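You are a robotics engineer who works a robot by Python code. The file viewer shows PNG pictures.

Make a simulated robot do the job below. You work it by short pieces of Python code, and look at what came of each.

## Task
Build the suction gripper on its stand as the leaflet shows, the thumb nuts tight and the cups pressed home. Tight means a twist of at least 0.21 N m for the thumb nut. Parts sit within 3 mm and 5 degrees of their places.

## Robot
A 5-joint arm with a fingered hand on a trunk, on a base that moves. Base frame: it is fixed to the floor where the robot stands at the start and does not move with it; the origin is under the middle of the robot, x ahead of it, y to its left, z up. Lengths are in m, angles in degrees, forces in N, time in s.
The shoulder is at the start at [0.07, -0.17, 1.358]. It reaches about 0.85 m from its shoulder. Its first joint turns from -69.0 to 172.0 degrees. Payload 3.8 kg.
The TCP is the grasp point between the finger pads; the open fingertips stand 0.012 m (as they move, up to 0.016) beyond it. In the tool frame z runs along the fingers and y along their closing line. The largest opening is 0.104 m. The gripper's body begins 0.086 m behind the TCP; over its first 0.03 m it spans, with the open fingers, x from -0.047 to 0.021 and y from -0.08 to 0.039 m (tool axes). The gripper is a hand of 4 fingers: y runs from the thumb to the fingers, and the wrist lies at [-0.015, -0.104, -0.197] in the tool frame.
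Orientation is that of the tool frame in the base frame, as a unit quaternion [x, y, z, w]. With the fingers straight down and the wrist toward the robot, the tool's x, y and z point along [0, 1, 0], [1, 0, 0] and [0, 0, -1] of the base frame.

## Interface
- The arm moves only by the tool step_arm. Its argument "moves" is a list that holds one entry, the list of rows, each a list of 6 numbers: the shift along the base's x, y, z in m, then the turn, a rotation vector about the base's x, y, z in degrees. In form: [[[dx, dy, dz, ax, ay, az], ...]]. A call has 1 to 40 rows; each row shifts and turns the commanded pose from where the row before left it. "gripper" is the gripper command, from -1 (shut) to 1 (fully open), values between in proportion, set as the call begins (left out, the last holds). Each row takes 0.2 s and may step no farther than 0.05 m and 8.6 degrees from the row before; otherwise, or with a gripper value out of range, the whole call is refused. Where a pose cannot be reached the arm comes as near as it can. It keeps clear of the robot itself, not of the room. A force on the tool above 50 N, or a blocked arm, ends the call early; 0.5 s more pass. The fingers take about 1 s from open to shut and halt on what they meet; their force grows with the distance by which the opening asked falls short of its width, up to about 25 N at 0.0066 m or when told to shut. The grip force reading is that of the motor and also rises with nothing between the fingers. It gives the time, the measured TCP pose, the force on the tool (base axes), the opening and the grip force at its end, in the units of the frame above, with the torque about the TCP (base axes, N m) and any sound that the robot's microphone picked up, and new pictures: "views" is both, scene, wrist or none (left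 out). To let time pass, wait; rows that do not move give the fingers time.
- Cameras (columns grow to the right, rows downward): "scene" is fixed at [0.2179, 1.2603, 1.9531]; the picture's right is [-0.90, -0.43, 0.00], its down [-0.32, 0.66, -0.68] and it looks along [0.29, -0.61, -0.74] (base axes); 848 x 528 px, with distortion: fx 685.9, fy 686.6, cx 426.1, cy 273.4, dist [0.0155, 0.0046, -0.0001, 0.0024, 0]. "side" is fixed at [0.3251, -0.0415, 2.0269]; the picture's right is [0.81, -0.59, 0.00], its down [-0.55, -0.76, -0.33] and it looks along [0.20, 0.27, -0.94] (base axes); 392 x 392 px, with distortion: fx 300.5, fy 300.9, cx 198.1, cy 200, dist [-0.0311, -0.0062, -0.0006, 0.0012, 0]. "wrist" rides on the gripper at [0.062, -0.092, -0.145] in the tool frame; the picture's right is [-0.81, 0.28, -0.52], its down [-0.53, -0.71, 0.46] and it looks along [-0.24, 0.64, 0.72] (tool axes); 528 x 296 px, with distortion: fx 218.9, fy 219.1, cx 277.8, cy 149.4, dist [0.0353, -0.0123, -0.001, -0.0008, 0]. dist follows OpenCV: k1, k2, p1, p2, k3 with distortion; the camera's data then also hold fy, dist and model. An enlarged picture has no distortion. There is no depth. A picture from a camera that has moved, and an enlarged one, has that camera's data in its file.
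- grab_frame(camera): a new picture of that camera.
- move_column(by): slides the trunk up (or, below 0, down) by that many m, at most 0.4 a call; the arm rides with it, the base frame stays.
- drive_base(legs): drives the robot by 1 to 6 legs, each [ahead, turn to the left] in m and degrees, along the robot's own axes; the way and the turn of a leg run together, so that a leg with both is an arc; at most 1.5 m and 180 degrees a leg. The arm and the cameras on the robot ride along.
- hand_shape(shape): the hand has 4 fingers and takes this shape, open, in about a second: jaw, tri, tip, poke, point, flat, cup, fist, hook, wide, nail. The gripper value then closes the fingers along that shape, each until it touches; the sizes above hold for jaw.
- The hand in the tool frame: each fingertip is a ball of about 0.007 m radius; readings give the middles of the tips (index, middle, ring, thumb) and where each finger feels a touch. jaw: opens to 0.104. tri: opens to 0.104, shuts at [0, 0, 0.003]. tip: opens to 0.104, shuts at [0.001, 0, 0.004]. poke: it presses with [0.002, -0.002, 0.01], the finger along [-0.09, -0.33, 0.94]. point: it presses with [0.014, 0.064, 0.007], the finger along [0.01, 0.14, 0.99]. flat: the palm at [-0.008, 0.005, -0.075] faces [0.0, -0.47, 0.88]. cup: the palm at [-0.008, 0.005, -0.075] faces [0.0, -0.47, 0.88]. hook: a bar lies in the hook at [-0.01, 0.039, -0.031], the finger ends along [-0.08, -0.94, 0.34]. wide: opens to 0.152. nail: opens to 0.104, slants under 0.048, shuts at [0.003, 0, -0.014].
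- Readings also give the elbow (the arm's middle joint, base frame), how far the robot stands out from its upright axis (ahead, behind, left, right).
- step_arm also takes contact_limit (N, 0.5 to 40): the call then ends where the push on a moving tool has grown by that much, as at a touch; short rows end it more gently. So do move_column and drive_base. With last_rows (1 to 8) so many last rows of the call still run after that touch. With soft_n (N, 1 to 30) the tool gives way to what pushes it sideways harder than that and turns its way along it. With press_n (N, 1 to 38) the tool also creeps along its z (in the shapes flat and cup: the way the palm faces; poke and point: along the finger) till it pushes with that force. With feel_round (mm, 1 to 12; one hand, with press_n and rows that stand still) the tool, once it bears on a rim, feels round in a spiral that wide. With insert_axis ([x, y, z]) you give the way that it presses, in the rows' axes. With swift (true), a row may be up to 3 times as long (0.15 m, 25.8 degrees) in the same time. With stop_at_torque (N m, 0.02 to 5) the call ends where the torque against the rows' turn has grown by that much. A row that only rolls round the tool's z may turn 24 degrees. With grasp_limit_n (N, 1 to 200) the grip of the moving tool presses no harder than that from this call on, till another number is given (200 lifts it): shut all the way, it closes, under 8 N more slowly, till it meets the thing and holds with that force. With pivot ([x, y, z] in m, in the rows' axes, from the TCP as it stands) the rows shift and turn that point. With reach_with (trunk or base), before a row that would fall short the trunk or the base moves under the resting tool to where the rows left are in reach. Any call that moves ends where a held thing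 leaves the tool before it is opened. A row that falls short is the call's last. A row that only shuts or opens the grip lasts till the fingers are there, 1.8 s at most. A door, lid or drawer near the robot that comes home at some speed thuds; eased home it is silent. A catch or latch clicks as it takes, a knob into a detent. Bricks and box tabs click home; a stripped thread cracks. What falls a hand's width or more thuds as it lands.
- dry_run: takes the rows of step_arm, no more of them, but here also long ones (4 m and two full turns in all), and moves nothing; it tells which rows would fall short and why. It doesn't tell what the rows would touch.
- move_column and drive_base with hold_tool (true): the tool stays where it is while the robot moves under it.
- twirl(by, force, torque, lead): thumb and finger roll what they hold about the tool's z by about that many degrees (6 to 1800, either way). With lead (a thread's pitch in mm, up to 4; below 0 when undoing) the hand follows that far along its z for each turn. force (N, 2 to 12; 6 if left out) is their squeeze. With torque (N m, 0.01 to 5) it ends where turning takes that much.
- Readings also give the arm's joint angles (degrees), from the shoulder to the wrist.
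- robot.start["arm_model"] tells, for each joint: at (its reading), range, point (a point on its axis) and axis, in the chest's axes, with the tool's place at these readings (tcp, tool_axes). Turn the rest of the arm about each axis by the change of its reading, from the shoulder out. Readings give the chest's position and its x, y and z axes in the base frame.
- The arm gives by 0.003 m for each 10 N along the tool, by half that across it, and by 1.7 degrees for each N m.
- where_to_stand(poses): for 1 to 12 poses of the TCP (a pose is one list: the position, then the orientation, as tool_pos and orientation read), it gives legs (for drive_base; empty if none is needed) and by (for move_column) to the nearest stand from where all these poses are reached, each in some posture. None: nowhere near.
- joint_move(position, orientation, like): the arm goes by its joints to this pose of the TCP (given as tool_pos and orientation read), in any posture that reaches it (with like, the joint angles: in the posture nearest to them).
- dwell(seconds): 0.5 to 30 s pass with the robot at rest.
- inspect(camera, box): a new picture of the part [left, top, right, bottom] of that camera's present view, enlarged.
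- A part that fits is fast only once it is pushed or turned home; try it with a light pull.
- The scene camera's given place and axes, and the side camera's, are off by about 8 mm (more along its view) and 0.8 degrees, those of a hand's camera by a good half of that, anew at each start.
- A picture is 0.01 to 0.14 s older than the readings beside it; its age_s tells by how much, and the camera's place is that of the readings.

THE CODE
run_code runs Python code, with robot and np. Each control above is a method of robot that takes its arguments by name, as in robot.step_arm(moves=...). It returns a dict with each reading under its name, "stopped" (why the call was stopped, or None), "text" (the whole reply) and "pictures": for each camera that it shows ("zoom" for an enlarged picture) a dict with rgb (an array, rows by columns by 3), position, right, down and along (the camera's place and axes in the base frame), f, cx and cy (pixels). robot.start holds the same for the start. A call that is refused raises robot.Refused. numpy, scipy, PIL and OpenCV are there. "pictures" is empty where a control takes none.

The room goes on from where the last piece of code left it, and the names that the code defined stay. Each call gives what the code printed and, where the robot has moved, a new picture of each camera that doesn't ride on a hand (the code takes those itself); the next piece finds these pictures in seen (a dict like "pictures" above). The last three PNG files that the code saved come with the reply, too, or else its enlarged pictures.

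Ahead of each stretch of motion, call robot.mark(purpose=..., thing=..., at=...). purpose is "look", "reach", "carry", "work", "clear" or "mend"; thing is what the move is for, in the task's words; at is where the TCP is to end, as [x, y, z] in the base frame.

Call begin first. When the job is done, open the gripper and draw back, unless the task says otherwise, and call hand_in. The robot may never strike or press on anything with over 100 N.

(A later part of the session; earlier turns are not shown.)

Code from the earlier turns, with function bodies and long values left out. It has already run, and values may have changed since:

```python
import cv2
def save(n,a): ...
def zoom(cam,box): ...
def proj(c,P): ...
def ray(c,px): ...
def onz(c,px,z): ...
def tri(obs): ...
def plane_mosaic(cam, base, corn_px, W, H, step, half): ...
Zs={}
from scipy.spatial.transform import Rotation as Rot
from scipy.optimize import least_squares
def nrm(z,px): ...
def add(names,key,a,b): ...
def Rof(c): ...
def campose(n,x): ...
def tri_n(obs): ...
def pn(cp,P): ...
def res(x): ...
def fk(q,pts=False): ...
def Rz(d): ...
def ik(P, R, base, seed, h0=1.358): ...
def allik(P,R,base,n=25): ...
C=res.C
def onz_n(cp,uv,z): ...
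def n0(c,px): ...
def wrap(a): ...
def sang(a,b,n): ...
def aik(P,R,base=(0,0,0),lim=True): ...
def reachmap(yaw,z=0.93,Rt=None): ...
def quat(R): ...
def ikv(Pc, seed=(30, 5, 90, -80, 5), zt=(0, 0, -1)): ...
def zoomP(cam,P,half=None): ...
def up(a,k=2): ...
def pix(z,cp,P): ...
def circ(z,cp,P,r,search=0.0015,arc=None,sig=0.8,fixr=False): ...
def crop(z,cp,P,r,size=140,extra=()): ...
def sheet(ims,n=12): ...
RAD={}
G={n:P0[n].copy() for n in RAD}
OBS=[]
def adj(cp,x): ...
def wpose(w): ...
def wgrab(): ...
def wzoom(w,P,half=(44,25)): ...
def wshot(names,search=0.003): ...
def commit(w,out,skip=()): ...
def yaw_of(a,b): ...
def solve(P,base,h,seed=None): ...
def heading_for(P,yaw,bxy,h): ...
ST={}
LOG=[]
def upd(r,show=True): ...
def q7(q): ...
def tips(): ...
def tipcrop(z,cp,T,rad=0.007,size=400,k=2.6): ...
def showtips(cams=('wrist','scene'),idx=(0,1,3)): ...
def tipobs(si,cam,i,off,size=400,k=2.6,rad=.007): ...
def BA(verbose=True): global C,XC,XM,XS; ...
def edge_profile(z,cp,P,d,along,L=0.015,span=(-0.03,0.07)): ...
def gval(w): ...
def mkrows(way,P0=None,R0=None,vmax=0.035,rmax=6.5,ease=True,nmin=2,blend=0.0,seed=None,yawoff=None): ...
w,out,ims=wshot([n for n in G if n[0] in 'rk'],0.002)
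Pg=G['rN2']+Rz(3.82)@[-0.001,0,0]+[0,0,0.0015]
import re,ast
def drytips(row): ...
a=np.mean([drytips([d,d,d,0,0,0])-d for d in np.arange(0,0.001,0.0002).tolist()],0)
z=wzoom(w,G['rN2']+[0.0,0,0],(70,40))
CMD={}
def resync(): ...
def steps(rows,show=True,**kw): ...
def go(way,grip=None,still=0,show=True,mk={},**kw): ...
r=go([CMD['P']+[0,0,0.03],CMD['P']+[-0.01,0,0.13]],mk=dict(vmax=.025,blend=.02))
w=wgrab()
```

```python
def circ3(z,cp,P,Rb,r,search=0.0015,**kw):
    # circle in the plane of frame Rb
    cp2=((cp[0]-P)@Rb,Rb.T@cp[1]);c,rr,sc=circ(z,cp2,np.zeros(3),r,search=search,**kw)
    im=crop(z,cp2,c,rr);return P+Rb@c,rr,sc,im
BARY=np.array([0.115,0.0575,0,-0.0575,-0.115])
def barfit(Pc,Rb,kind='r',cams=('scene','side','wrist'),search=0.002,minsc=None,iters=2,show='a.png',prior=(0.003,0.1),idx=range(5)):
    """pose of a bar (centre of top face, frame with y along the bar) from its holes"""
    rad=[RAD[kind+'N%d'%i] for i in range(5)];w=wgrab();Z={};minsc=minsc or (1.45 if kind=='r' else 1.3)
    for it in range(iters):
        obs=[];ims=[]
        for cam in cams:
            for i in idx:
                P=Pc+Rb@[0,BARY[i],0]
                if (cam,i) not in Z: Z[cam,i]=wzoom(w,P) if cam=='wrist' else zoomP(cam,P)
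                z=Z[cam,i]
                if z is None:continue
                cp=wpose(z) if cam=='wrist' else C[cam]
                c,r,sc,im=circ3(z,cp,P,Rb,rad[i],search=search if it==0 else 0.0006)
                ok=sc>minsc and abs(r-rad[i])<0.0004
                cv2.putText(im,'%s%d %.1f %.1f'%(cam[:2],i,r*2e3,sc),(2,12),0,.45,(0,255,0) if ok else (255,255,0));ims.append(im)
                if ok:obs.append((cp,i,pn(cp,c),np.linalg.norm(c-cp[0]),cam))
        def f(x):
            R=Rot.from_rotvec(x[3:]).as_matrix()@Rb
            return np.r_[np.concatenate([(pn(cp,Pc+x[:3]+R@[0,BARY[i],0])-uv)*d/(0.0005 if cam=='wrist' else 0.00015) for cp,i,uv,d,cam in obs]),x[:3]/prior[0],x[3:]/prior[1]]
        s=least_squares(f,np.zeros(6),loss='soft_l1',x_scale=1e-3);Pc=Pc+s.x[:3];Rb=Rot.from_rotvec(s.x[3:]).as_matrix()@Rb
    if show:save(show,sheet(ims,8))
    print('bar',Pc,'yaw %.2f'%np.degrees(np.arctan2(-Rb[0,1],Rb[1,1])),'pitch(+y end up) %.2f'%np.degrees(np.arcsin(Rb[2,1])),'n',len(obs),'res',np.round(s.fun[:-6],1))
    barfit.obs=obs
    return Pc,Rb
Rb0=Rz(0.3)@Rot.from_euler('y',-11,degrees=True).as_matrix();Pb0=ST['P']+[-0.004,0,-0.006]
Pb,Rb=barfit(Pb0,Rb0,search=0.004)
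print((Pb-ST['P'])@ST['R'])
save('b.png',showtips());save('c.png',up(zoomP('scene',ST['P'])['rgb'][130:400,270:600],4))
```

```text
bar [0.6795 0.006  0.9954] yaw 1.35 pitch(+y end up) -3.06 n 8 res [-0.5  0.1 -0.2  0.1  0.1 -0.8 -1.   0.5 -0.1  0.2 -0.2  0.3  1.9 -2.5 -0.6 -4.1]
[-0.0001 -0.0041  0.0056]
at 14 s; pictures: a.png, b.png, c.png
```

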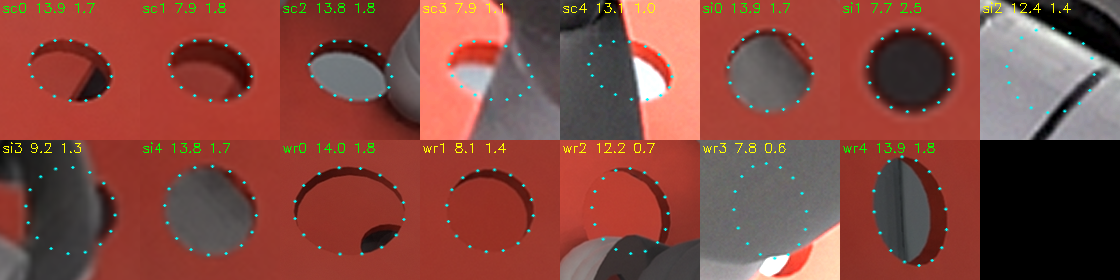

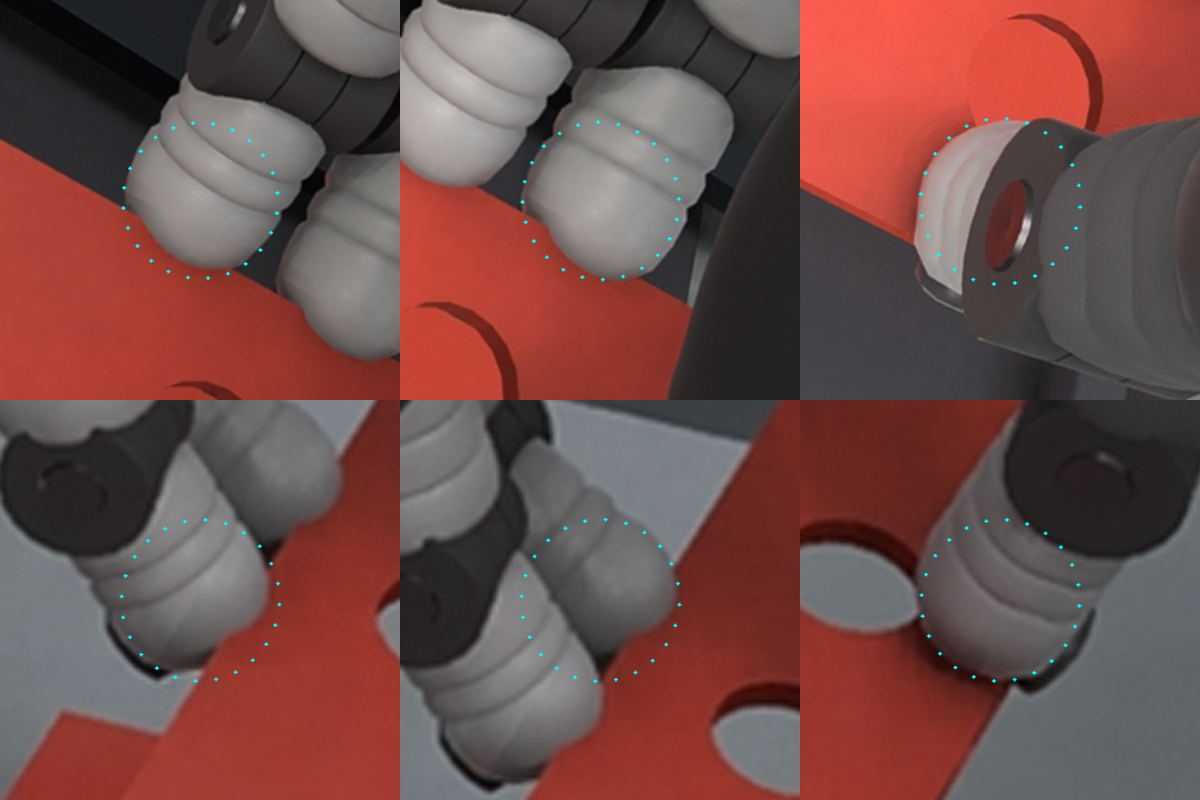

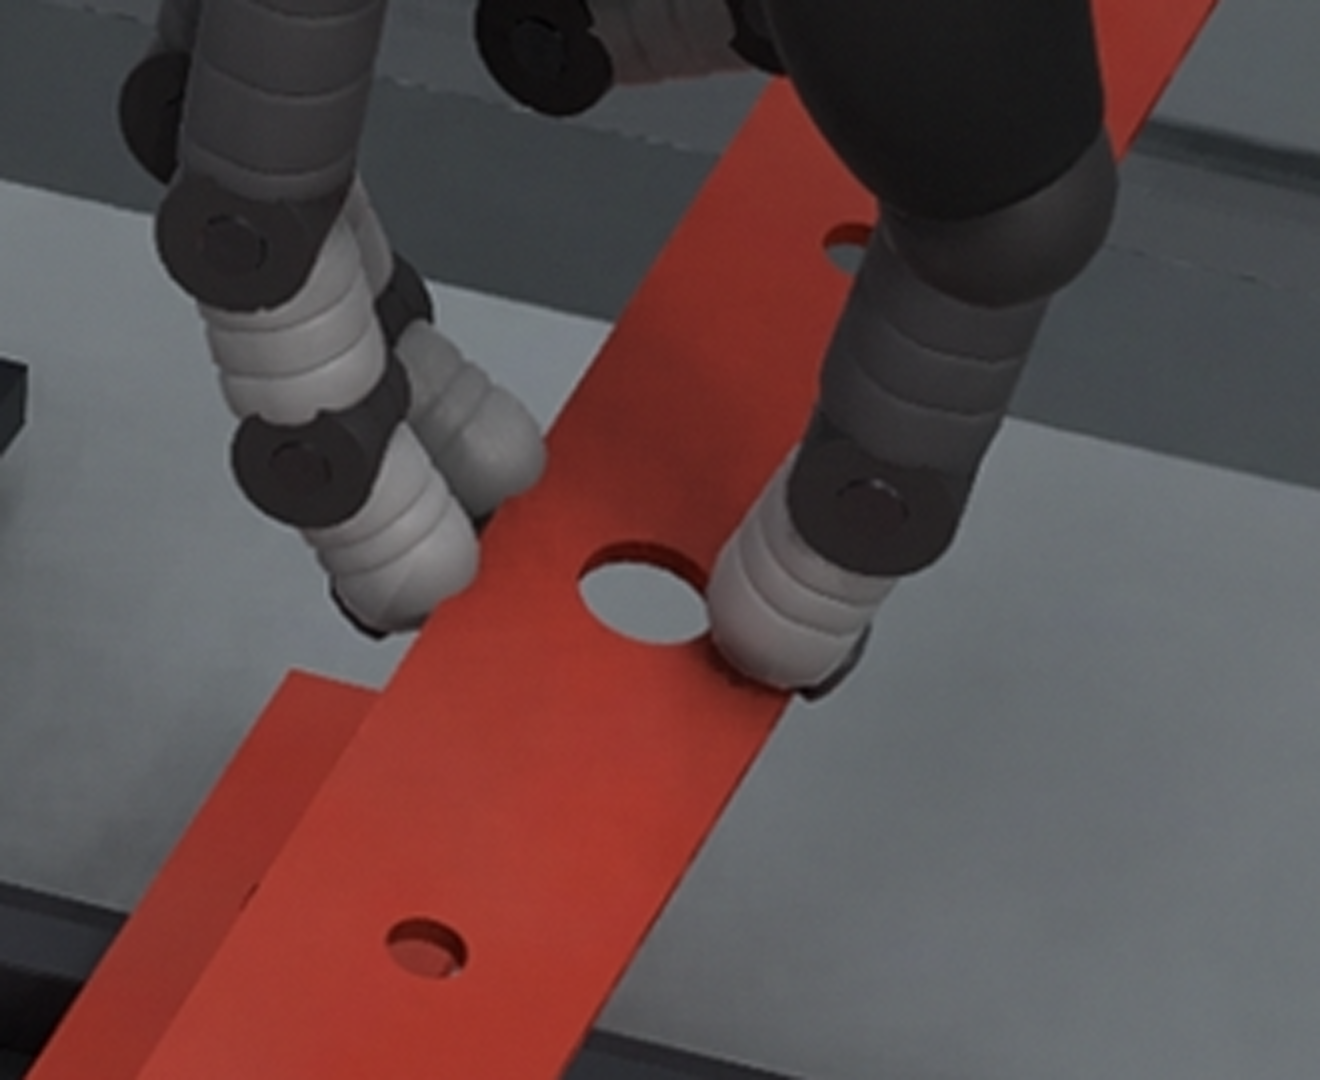

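```python
print([onz_n(C['scene'],nrm(Zs['bars'],p),0.867) for p in[(470,362),(555,205)]])
Pd=np.array([0.6925,0.006,0.8815])
robot.mark(purpose='mend',thing='red gasket, slid in the grip: set it back on the rack',at=Pd.tolist())
r=go([Pd+[0,0,0.03],Pd],mk=dict(vmax=.02,blend=.02));print(r['fingertips'])
save('c.png',up(zoomP('scene',ST['P'])['rgb'],2))
```

```text
[array([0.6549, 0.0912, 0.867 ]), array([ 0.666 , -0.0804,  0.867 ])]
t 16.2 P [0.6933 0.0064 0.8795] yaw 3.73 tilt [-0.25  0.23] F [0.0, 0.0, 0.6] T [0.01, 0.03, -0.02] w 0.0227 gf 10.1 stop None
    touch: [[0.0076, 0.0116, 0.005], [-0.0088, 0.0131, 0.0042], -, [-0.0051, -0.0204, 0.011]] | joints allow a turn about the tool's z of: [0.0, 0.0]
    aim [0.6925 0.006  0.8815] yaw 3.89 err [ 0.8  0.4 -2. ] rows 8 margin 29
[[0.0079, 0.017, 0.0041], [-0.0087, 0.0176, 0.0031], [-0.0251, -0.0041, -0.0662], [0.0007, -0.0184, 0.0033]]
at 16 s; pictures: scene, side, c.png
```

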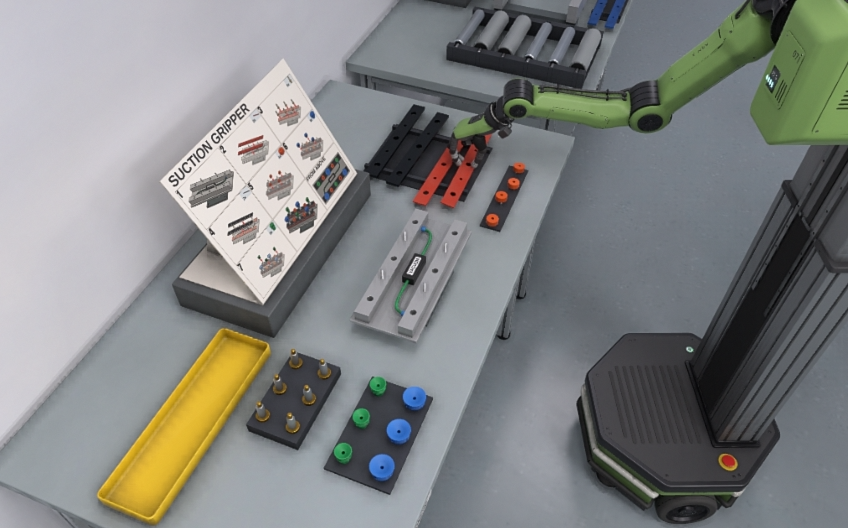

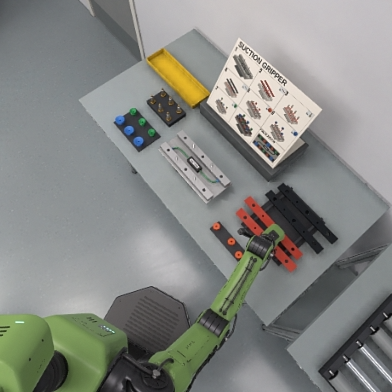

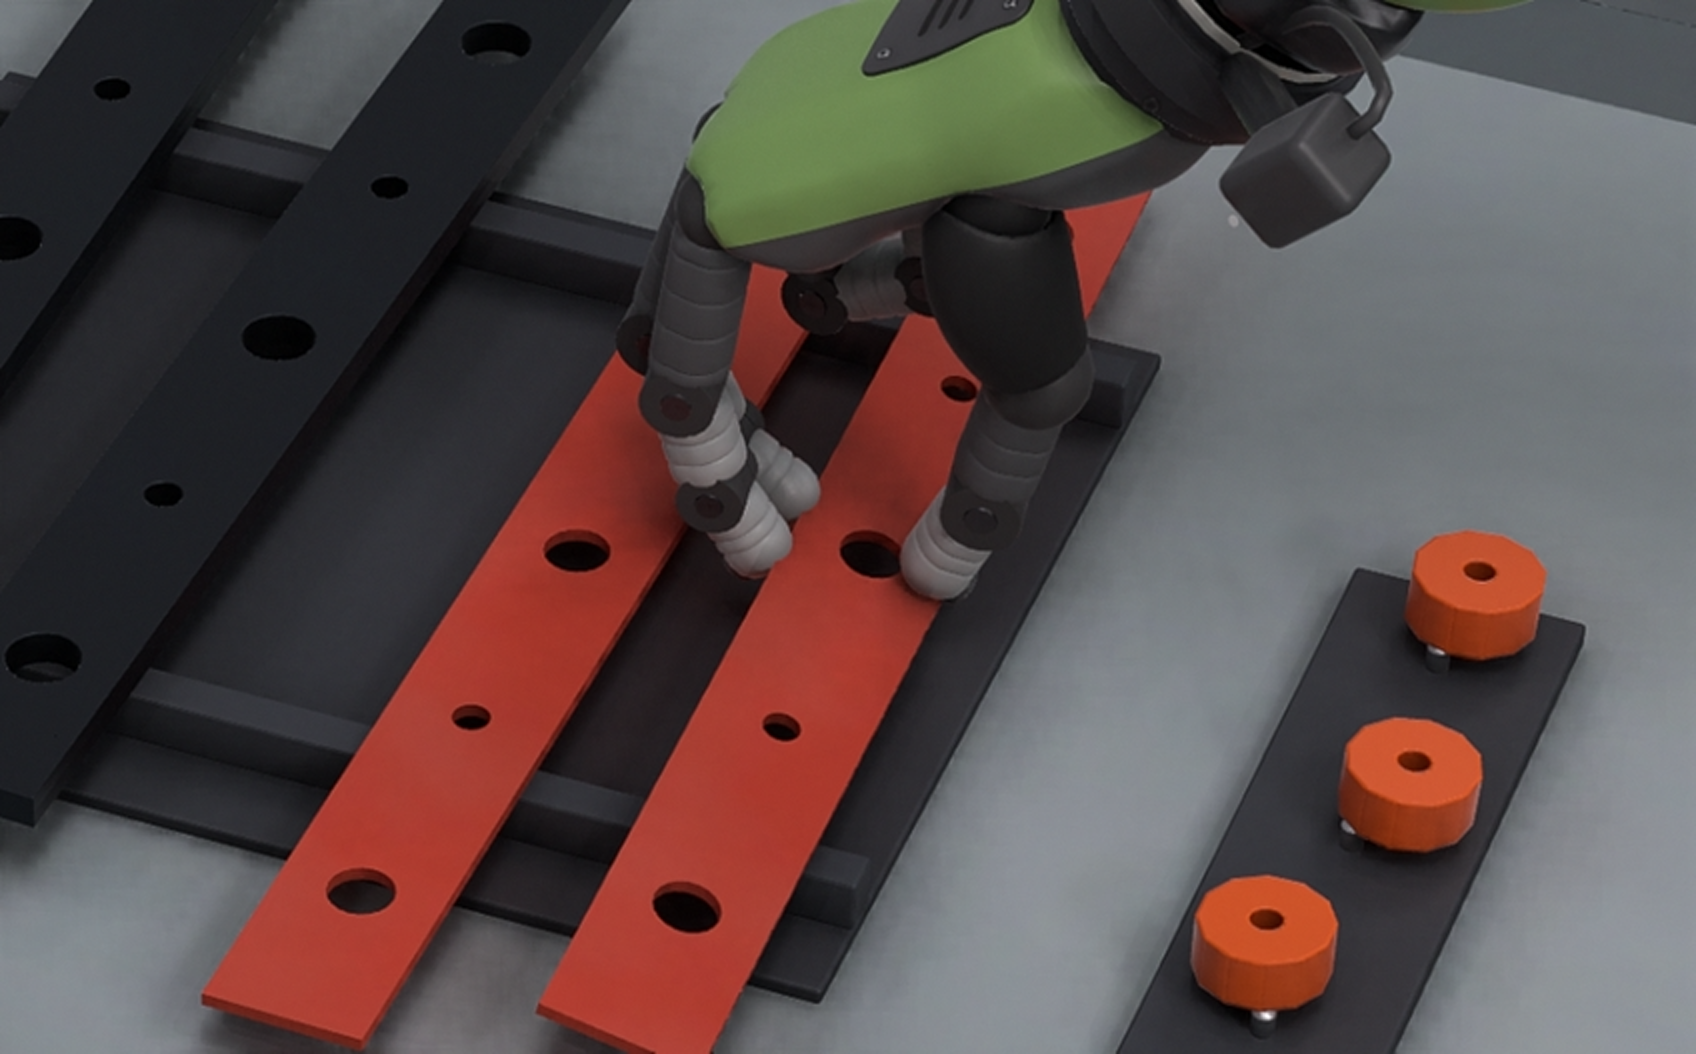

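```python
r=steps([[0]*6],gripper=gval(0.044));print(r['fingertips'])
Pb,Rb=barfit(np.array([0.688,0.006,0.870]),Rz(4.5),search=0.004,prior=(0.003,0.03))
w,out,ims=wshot([n for n in G if n[:2] in('rF','kN','kF')],0.003)
for o in out:print(o[0],o[2],end='; ')
save('b.png',sheet(ims,8));save('c.png',showtips())
```

```text
t 17.5 P [0.6933 0.0061 0.8797] yaw 3.73 tilt [-0.25  0.07] F [0.2, -0.3, 0.8] T [-0.03, 0.0, -0.01] w 0.0445 gf 0.0 stop None
    mean force: [0.33, 0.16, 0.15] | joints allow a turn about the tool's z of: [0.0, 0.0]
[[0.0075, 0.0283, 0.0046], [-0.0085, 0.0293, 0.0031], [-0.0247, -0.0067, -0.0567], [0.0007, -0.0298, 0.0031]]
bar [0.6879 0.0058 0.8699] yaw 4.41 pitch(+y end up) -0.01 n 11 res [-0.1 -0.1  0.3  0.1  0.   0.2  0.4 -0.1  0.5  1.  -0.3 -1.6  1.   0.9 -1.8 -1.2 -1.4 -0.8 -1.  -0.7 -0.3 -0.3]
rF0 [ 0.0004 -0.0009  0.    ]; rF1 [ 0.0004 -0.0007  0.    ]; rF2 [ 0.0005 -0.0005  0.    ]; rF3 [0.0024 0.0024 0.    ]; rF4 [ 0.0004 -0.0009  0.    ]; kN0 [-0.0005 -0.0009  0.    ]; kN1 [-0.0005 -0.0007  0.    ]; kN2 [-0.0004 -0.      0.    ]; kN3 [-0.0025 -0.0002  0.    ]; kN4 [ 0.0001 -0.      0.    ]; kF0 [-0.0009 -0.0008  0.    ]; kF1 [-0.0008 -0.0006  0.    ]; kF2 [-0.0012 -0.0004  0.    ]; kF3 [-0.0005 -0.0015  0.    ]; kF4 [0.002 0.003 0.   ];
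at 17 s; pictures: scene, side, a.png, b.png, c.png
```

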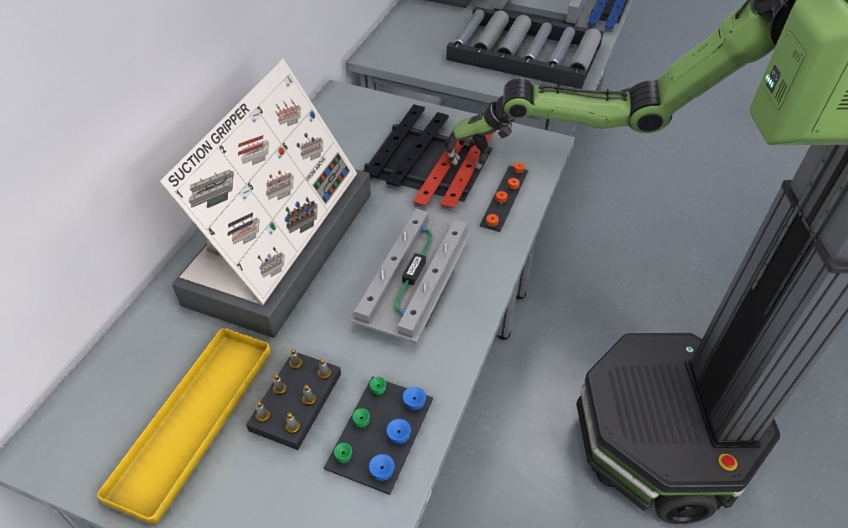

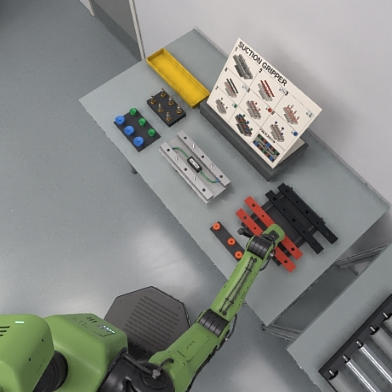

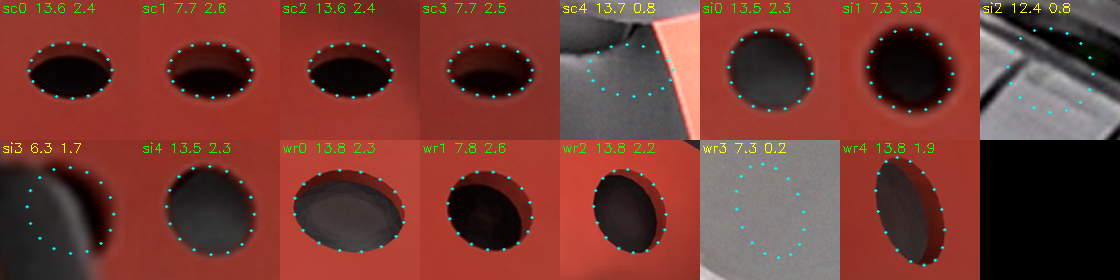

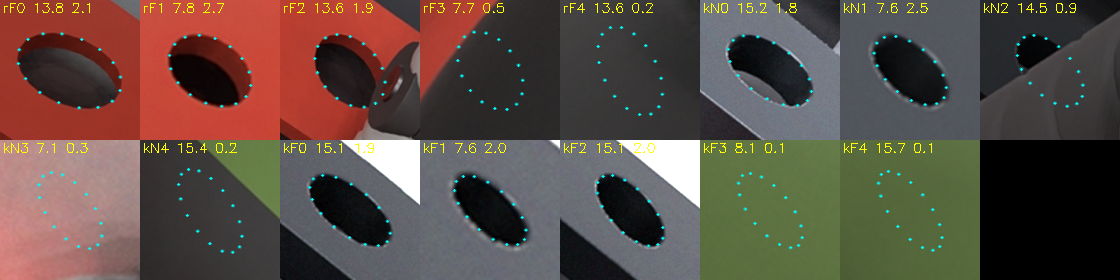

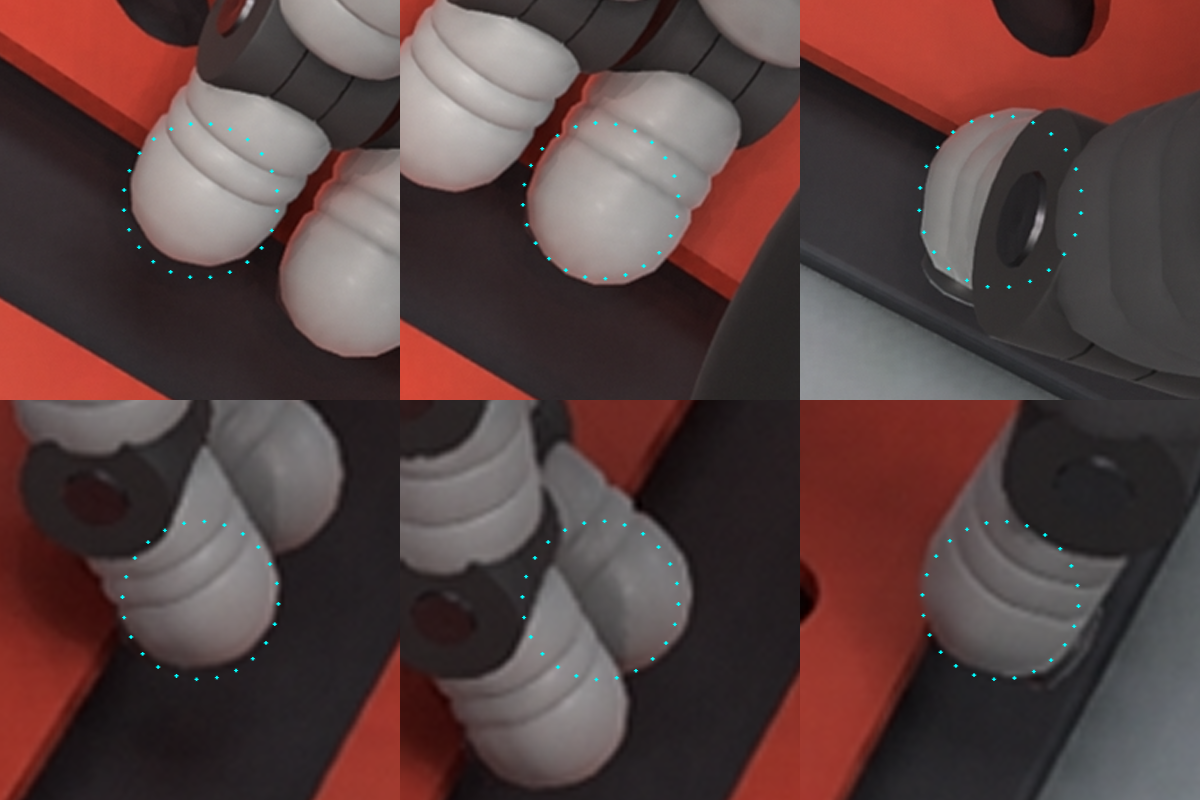

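```python
def truepose(names,search=0.003,show=None,minsc=1.5,verbose=True):
    """tool pose from the wrist picture of known holes, with the reading as a prior"""
    w=wgrab();obs=[];ims=[]
    for n in names:
        z=wzoom(w,G[n])
        if z is None:continue
        cp=wpose(z);c,r,sc=circ(z,cp,G[n],RAD[n],search=search);ok=sc>minsc and abs(r-RAD[n])<0.0004
        im=crop(z,cp,c,r);cv2.putText(im,'%s %.1f %.1f'%(n,r*2e3,sc),(2,12),0,.45,(0,255,0) if ok else (255,255,0));ims.append(im)
        if ok:obs.append((n,pn(cp,c),c-G[n]))
    cp=wpose(w)
    def pose(x):
        D=Rot.from_rotvec(x[3:]).as_matrix();return ST['P']+x[:3]+D@(cp[0]-ST['P']),D@cp[1]
    def f(x): return np.r_[np.ravel([(pn(pose(x),G[n])-uv)/0.0006 for n,uv,_ in obs]),x[:3]/0.0008,x[3:]/0.002]
    s=least_squares(f,np.zeros(6),loss='soft_l1',x_scale=1e-3)
    if show and ims:save(show,sheet(ims,8))
    P=ST['P']+s.x[:3];R=Rot.from_rotvec(s.x[3:]).as_matrix()@ST['R']
    if verbose:print('true',P,'d(mm)',(s.x[:3]*1e3).round(1),'drot',np.degrees(s.x[3:]).round(2),'n',len(obs),'rms %.1f'%np.sqrt(np.mean(s.fun**2)),'true-cmd',((P-CMD['P'])*1e3).round(1))
    truepose.last=(w,obs);truepose.cp=pose(s.x)
    return P,R
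def setbar(k,Pb,Rb):
    for i in range(5):G[k+str(i)]=Pb+Rb@[0,BARY[i],0]
def retire(prefix):
    # the part has moved: its old observations keep serving the calibration under another name
    for o in OBS:
        if o[0].startswith(prefix) and '_' not in o[0]:
            G.setdefault(o[0]+'_',G[o[0]].copy());o[0]=o[0]+'_'
retire('rN');retire('rF');setbar('rN',Pb,Rb)
KN=['kN0','kN1','kF0','kF1','kF2']
Pt,Rt=truepose(['rN0','rN1','rN2','rN4']+KN)
Pg=Pb+Rb@[0.001,0,0];Pg[2]=0.8698
robot.mark(purpose='mend',thing='red gasket: grip anew',at=Pg.tolist())
d=Pg-Pt
r=go([CMD['P']+[d[0],d[1],-0.002],CMD['P']+d],grip=0.041,mk=dict(vmax=.006,blend=.002))
Pt,Rt=truepose(['rN0','rN1','rN2','rN4']+KN)
```

```text
true [0.6931 0.0069 0.8801] d(mm) [-0.2  0.8  0.4] drot [-0.04 -0.07 -0.02] n 9 rms 0.4 true-cmd [ 0.6  0.9 -1.4]
t 18.6 P [0.6887 0.0041 0.8713] yaw 4.13 tilt [-0.08 -0.08] F [-0.8, 0.4, 1.8] T [-0.02, -0.11, -0.02] w 0.0417 gf 0.0 stop None
    touch: [-, [-0.0091, 0.0407, 0.0019], -, -] | joints allow a turn about the tool's z of: [0.0, 0.0]
    aim [0.6883 0.005  0.8712] yaw 4.19 err [ 0.4 -0.9  0.1] rows 4 margin 36
true [0.6891 0.0037 0.872 ] d(mm) [ 0.4 -0.4  0.7] drot [-0.07  0.05 -0.03] n 9 rms 0.4 true-cmd [ 0.8 -1.2  0.8]
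at 19 s; pictures: scene, side, 377_zoom.png, 378_zoom.png, 379_zoom.png
```

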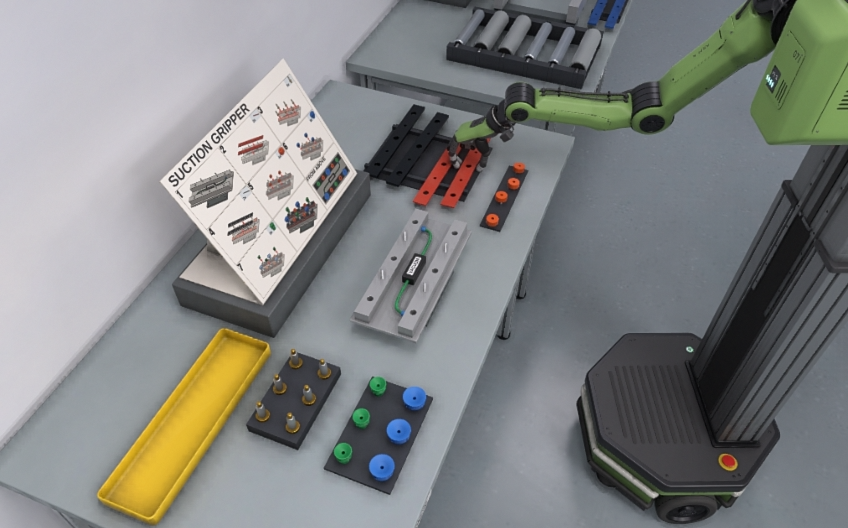

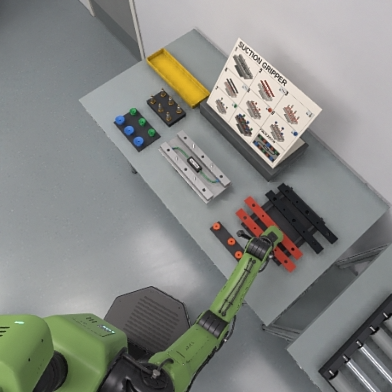

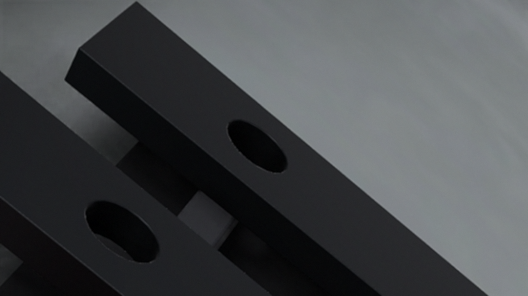

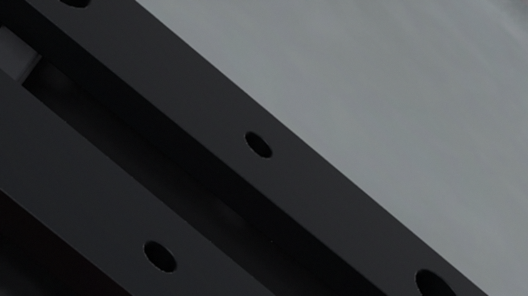

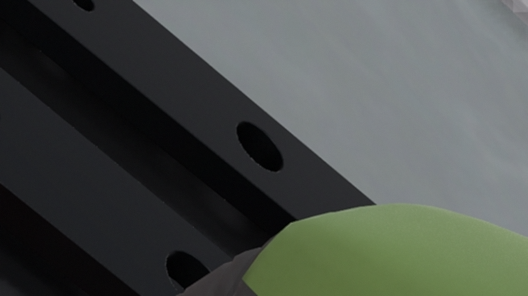

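```python
r=go([CMD['P']+[-0.0008,0.001,-0.0016]],grip=0.0375,mk=dict(vmax=.002,nmin=2))
Pt,Rt=truepose(['rN0','rN1','rN2','rN4']+KN)
r=steps([[0]*6],gripper=-1,grasp_limit_n=5);print(r['fingertips'])
Pt,Rt=truepose(KN)
save('a.png',showtips())
```

```text
t 19.8 P [0.6876 0.0048 0.8717] yaw 4.30 tilt [-0.08  0.08] F [-0.5, 0.3, 0.4] T [0.01, -0.06, -0.03] w 0.0377 gf 0.1 stop None
    touch: [-, [-0.008, 0.0421, 0.0018], -, -] | joints allow a turn about the tool's z of: [0.0, 0.0]
    aim [0.6875 0.006  0.8696] yaw 4.40 err [ 0.1 -1.2  2.1] rows 3 margin 36
true [0.6873 0.0038 0.8728] d(mm) [-0.3 -1.   1.1] drot [-0.04 -0.27  0.34] n 9 rms 2.2 true-cmd [-0.2 -2.2  3.2]
t 20.9 P [0.6877 0.0063 0.8694] yaw 4.30 tilt [-0.17  0.16] F [0.1, -0.5, 0.9] T [0.03, -0.02, 0.0] w 0.0272 gf 4.4 stop None
    mean force: [-0.04, -0.08, 0.17] | touch: [[0.0076, 0.0176, 0.0024], [-0.0081, 0.0172, 0.0033], -, [0.0002, -0.0171, 0.0028]] | joints allow a turn about the tool's z of: [0.0, 0.0]
[[0.0093, 0.0218, 0.0045], [-0.008, 0.0221, 0.004], [-0.0255, -0.0064, -0.0601], [-0.0003, -0.0228, 0.0029]]
true [0.6888 0.0065 0.8705] d(mm) [1.1 0.2 1.1] drot [ 0.01 -0.03 -0.05] n 5 rms 0.5 true-cmd [1.3 0.6 0.9]
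at 21 s; pictures: scene, side, a.png
```

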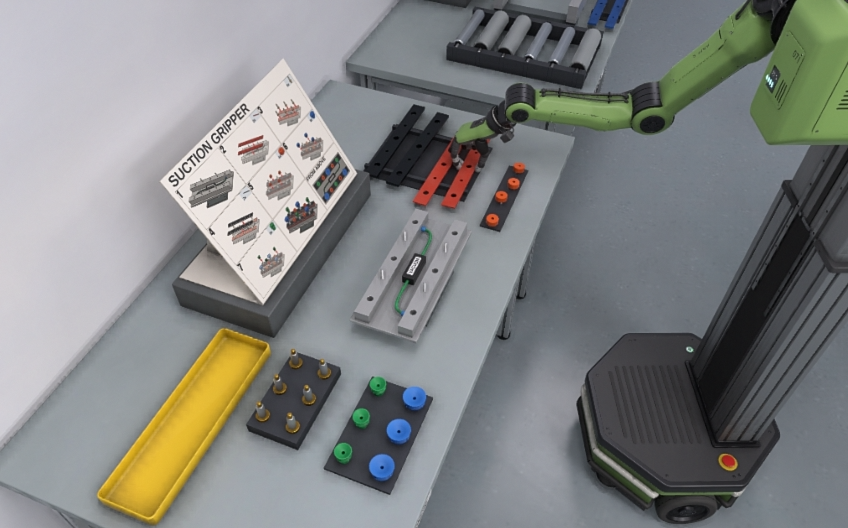

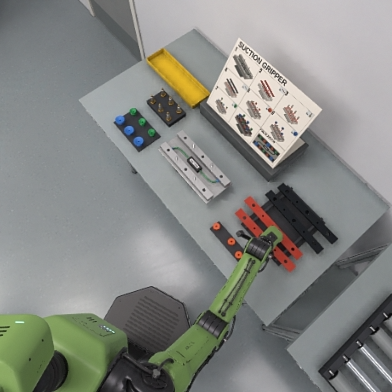

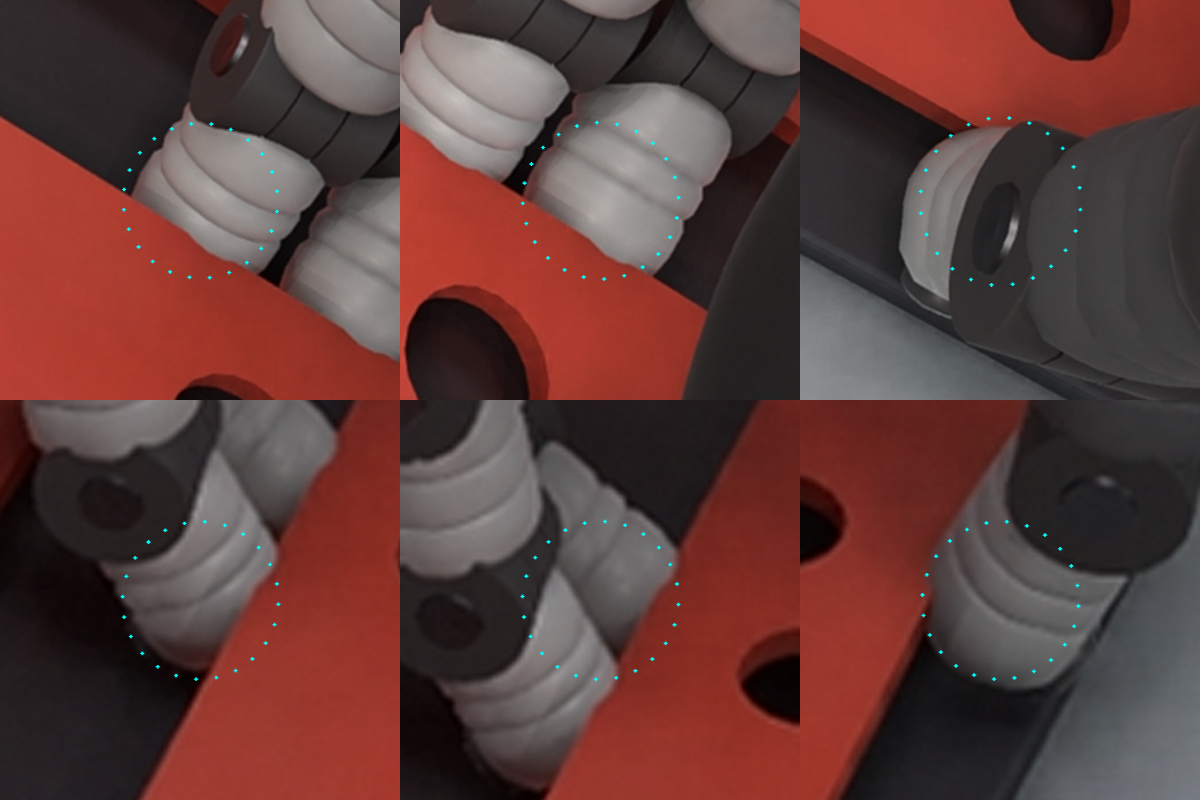

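```python
Pb2,Rb2=barfit(Pb+[0,0,0.001],Rb,search=0.003)
Pf,Rf=barfit(G['rF2'],Rz(2.55),search=0.003,cams=('scene','side'),show=None,prior=(0.003,0.02))
save('b.png',up(zoomP('scene',ST['P'])['rgb'][130:400,270:600],4))
w=wgrab();z=wzoom(w,ST['P'],(60,34));save('c.png',up(z['rgb'],2))
print(LOG[-1]['text'])
```

```text
bar [0.6867 0.0069 0.8699] yaw 4.79 pitch(+y end up) 0.02 n 13 res [ 0.1  0.1  0.3  0.2 -0.1  0.4  0.3  0.6 -0.3  1.2 -0.8 -1.6  1.9 -0.  -0.2 -0.2  0.   1.1  1.3 -3.5  1.3 -2.8  1.4 -2.5  1.9 -2.3]
bar [0.7455 0.0264 0.8699] yaw 2.58 pitch(+y end up) -0.02 n 6 res [-0.2 -0.1  0.3  0.1  0.2  0.4 -0.1  0.  -0.5 -1.8  1.2  0.9]
t: 20.9
tool_pos: [0.6877, 0.0063, 0.8694]
orientation: [0.68, 0.733, 0.0, -0.002]
ft_force: [0.1, -0.5, 0.9]
mean force: [-0.04, -0.08, 0.17]
ft_torque: [0.03, -0.02, 0.0]
gripper_width: 0.0272
finger_force: 4.4
shape: tri
fingertips: [[0.0093, 0.0218, 0.0045], [-0.008, 0.0221, 0.004], [-0.0255, -0.0064, -0.0601], [-0.0003, -0.0228, 0.0029]]
touch: [[0.0076, 0.0176, 0.0024], [-0.0081, 0.0172, 0.0033], -, [0.0002, -0.0171, 0.0028]]
joint angles: [24.3, 13.2, 0.0, 70.8, 0.0, -60.6, 20.5]
elbow: [0.3204, -0.1171, 1.0707]
joints allow a turn about the tool's z of: [0.0, 0.0]
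trunk travel left (down, up): [-0.81, 0.13]
robot x, y, heading: [0.0003, 0.0016, 26.3]
stands out: [0.674, 0.272, 0.309, 0.354]
chest position: [0.0005, -0.0004, 1.3562]
chest axes: [[0.896, 0.444, -0.0001], [-0.444, 0.896, 0.0002], [0.0002, -0.0001, 1.0]]
at 21 s; pictures: a.png, b.png, c.png
```

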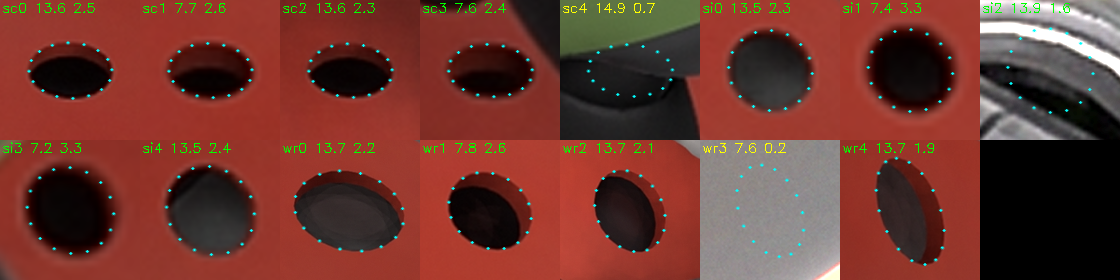

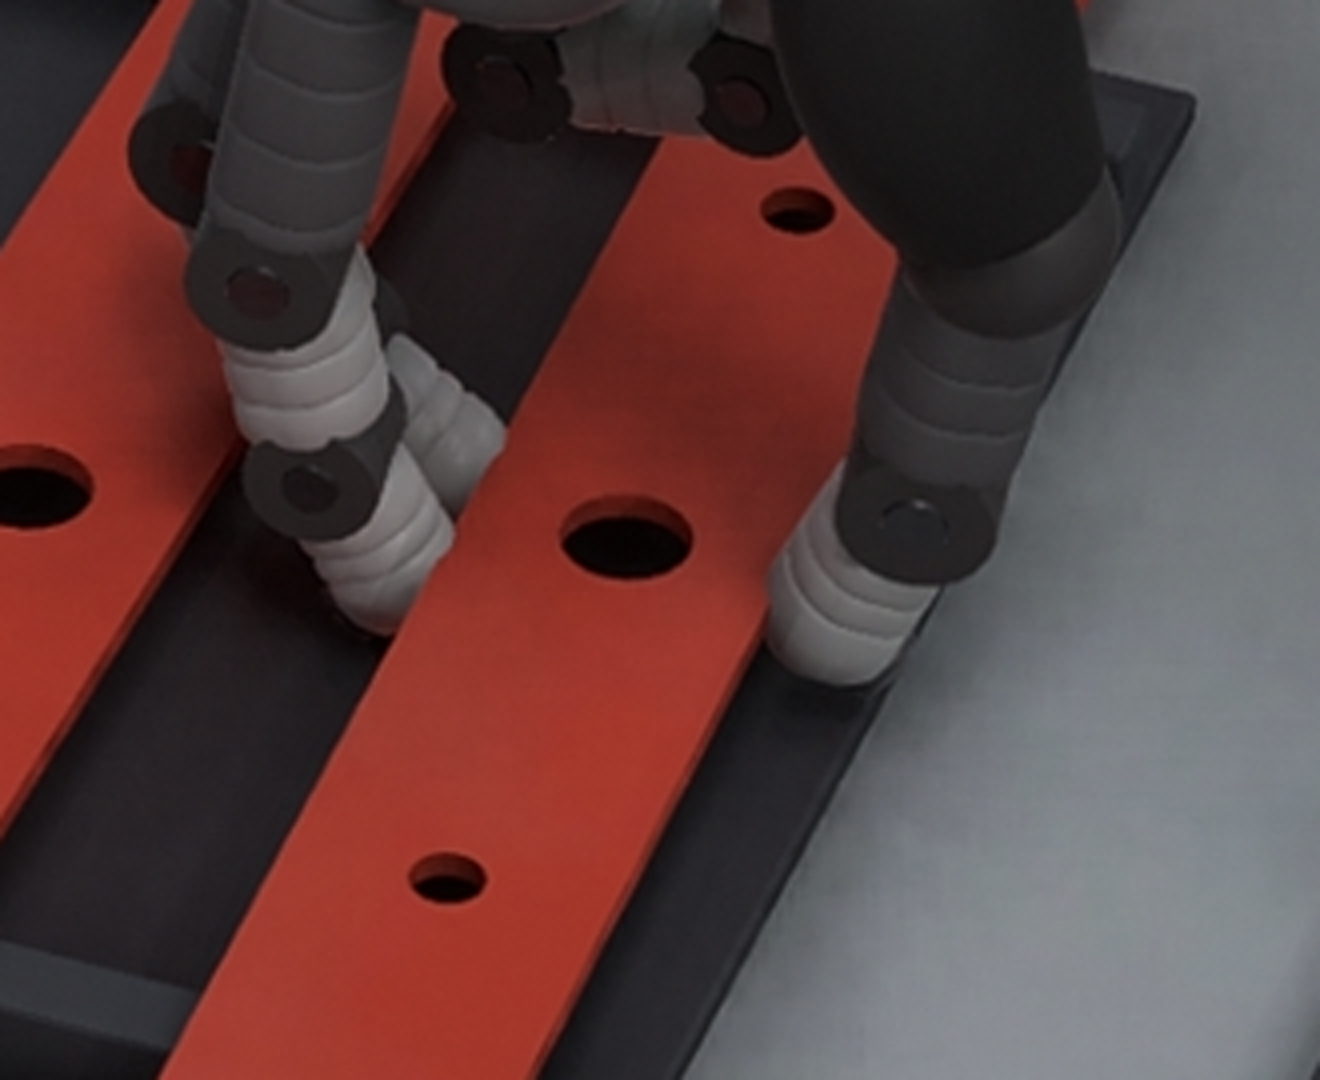

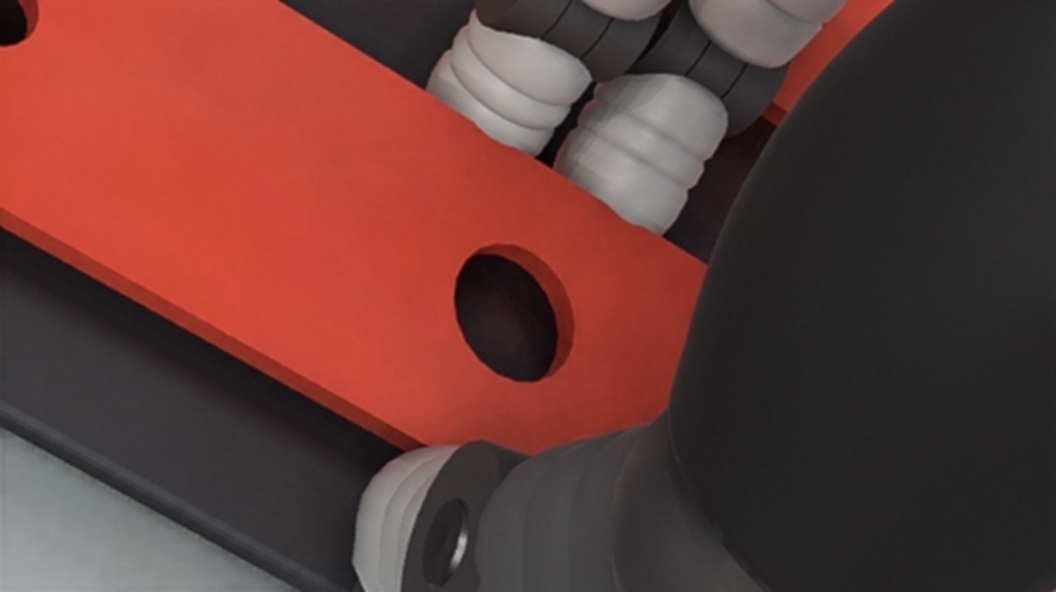

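```python
robot.mark(purpose='carry',thing='red gasket, to the far rail',at=(G['hF1']+[0,0,0.005]).tolist())
r=go([CMD['P']+[0,0,0.012]],mk=dict(vmax=.006));print(r['fingertips'],r['chest position'])
Pb2,Rb2=barfit(Pb2+[0,0,0.012],Rb2,search=0.003)
Pt,Rt=truepose(KN);print((Pb2-Pt)@Rt,'roll',np.degrees(np.arcsin(Rb2[2,0])))
save('b.png',up(zoomP('scene',ST['P'])['rgb'][130:400,270:600],4))
w=wgrab();z=wzoom(w,ST['P'],(60,34));save('c.png',up(z['rgb'],2))
```

```text
t 22.2 P [0.6867 0.0048 0.8817] yaw 4.13 tilt [-0.24 -0.09] F [-0.2, 0.0, -0.8] T [0.01, -0.03, -0.02] w 0.0273 gf 5.2 stop None
    touch: [[0.0079, 0.0174, 0.0032], [-0.0077, 0.0174, 0.0037], -, [-0.0001, -0.0167, 0.0037]] | joints allow a turn about the tool's z of: [0.0, 0.0]
    aim [0.6875 0.006  0.8816] yaw 4.03 err [-0.8 -1.2  0.1] rows 4 margin 36
[[0.0087, 0.022, 0.005], [-0.008, 0.0221, 0.004], [-0.025, -0.0051, -0.0638], [-0.0003, -0.0228, 0.0029]] [0.0004, -0.0004, 1.3562]
bar [0.6872 0.0067 0.882 ] yaw 4.49 pitch(+y end up) 0.92 n 13 res [-0.4 -0.2  0.   0.   0.3 -0.1 -0.2 -0.4  0.4  0.5 -0.1 -1.9 -5.6  1.8  1.2 -0.8  0.4  0.7 -1.5 -0.  -1.5 -0.  -1.5 -0.  -1.3  0.5]
true [0.6865 0.0052 0.881 ] d(mm) [-0.2  0.4 -0.7] drot [-0.04  0.03 -0.01] n 5 rms 0.4 true-cmd [-1.  -0.8 -0.6]
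[ 0.0015  0.0008 -0.001 ] roll -0.0015804215530866718
at 22 s; pictures: scene, side, a.png, b.png, c.png
```

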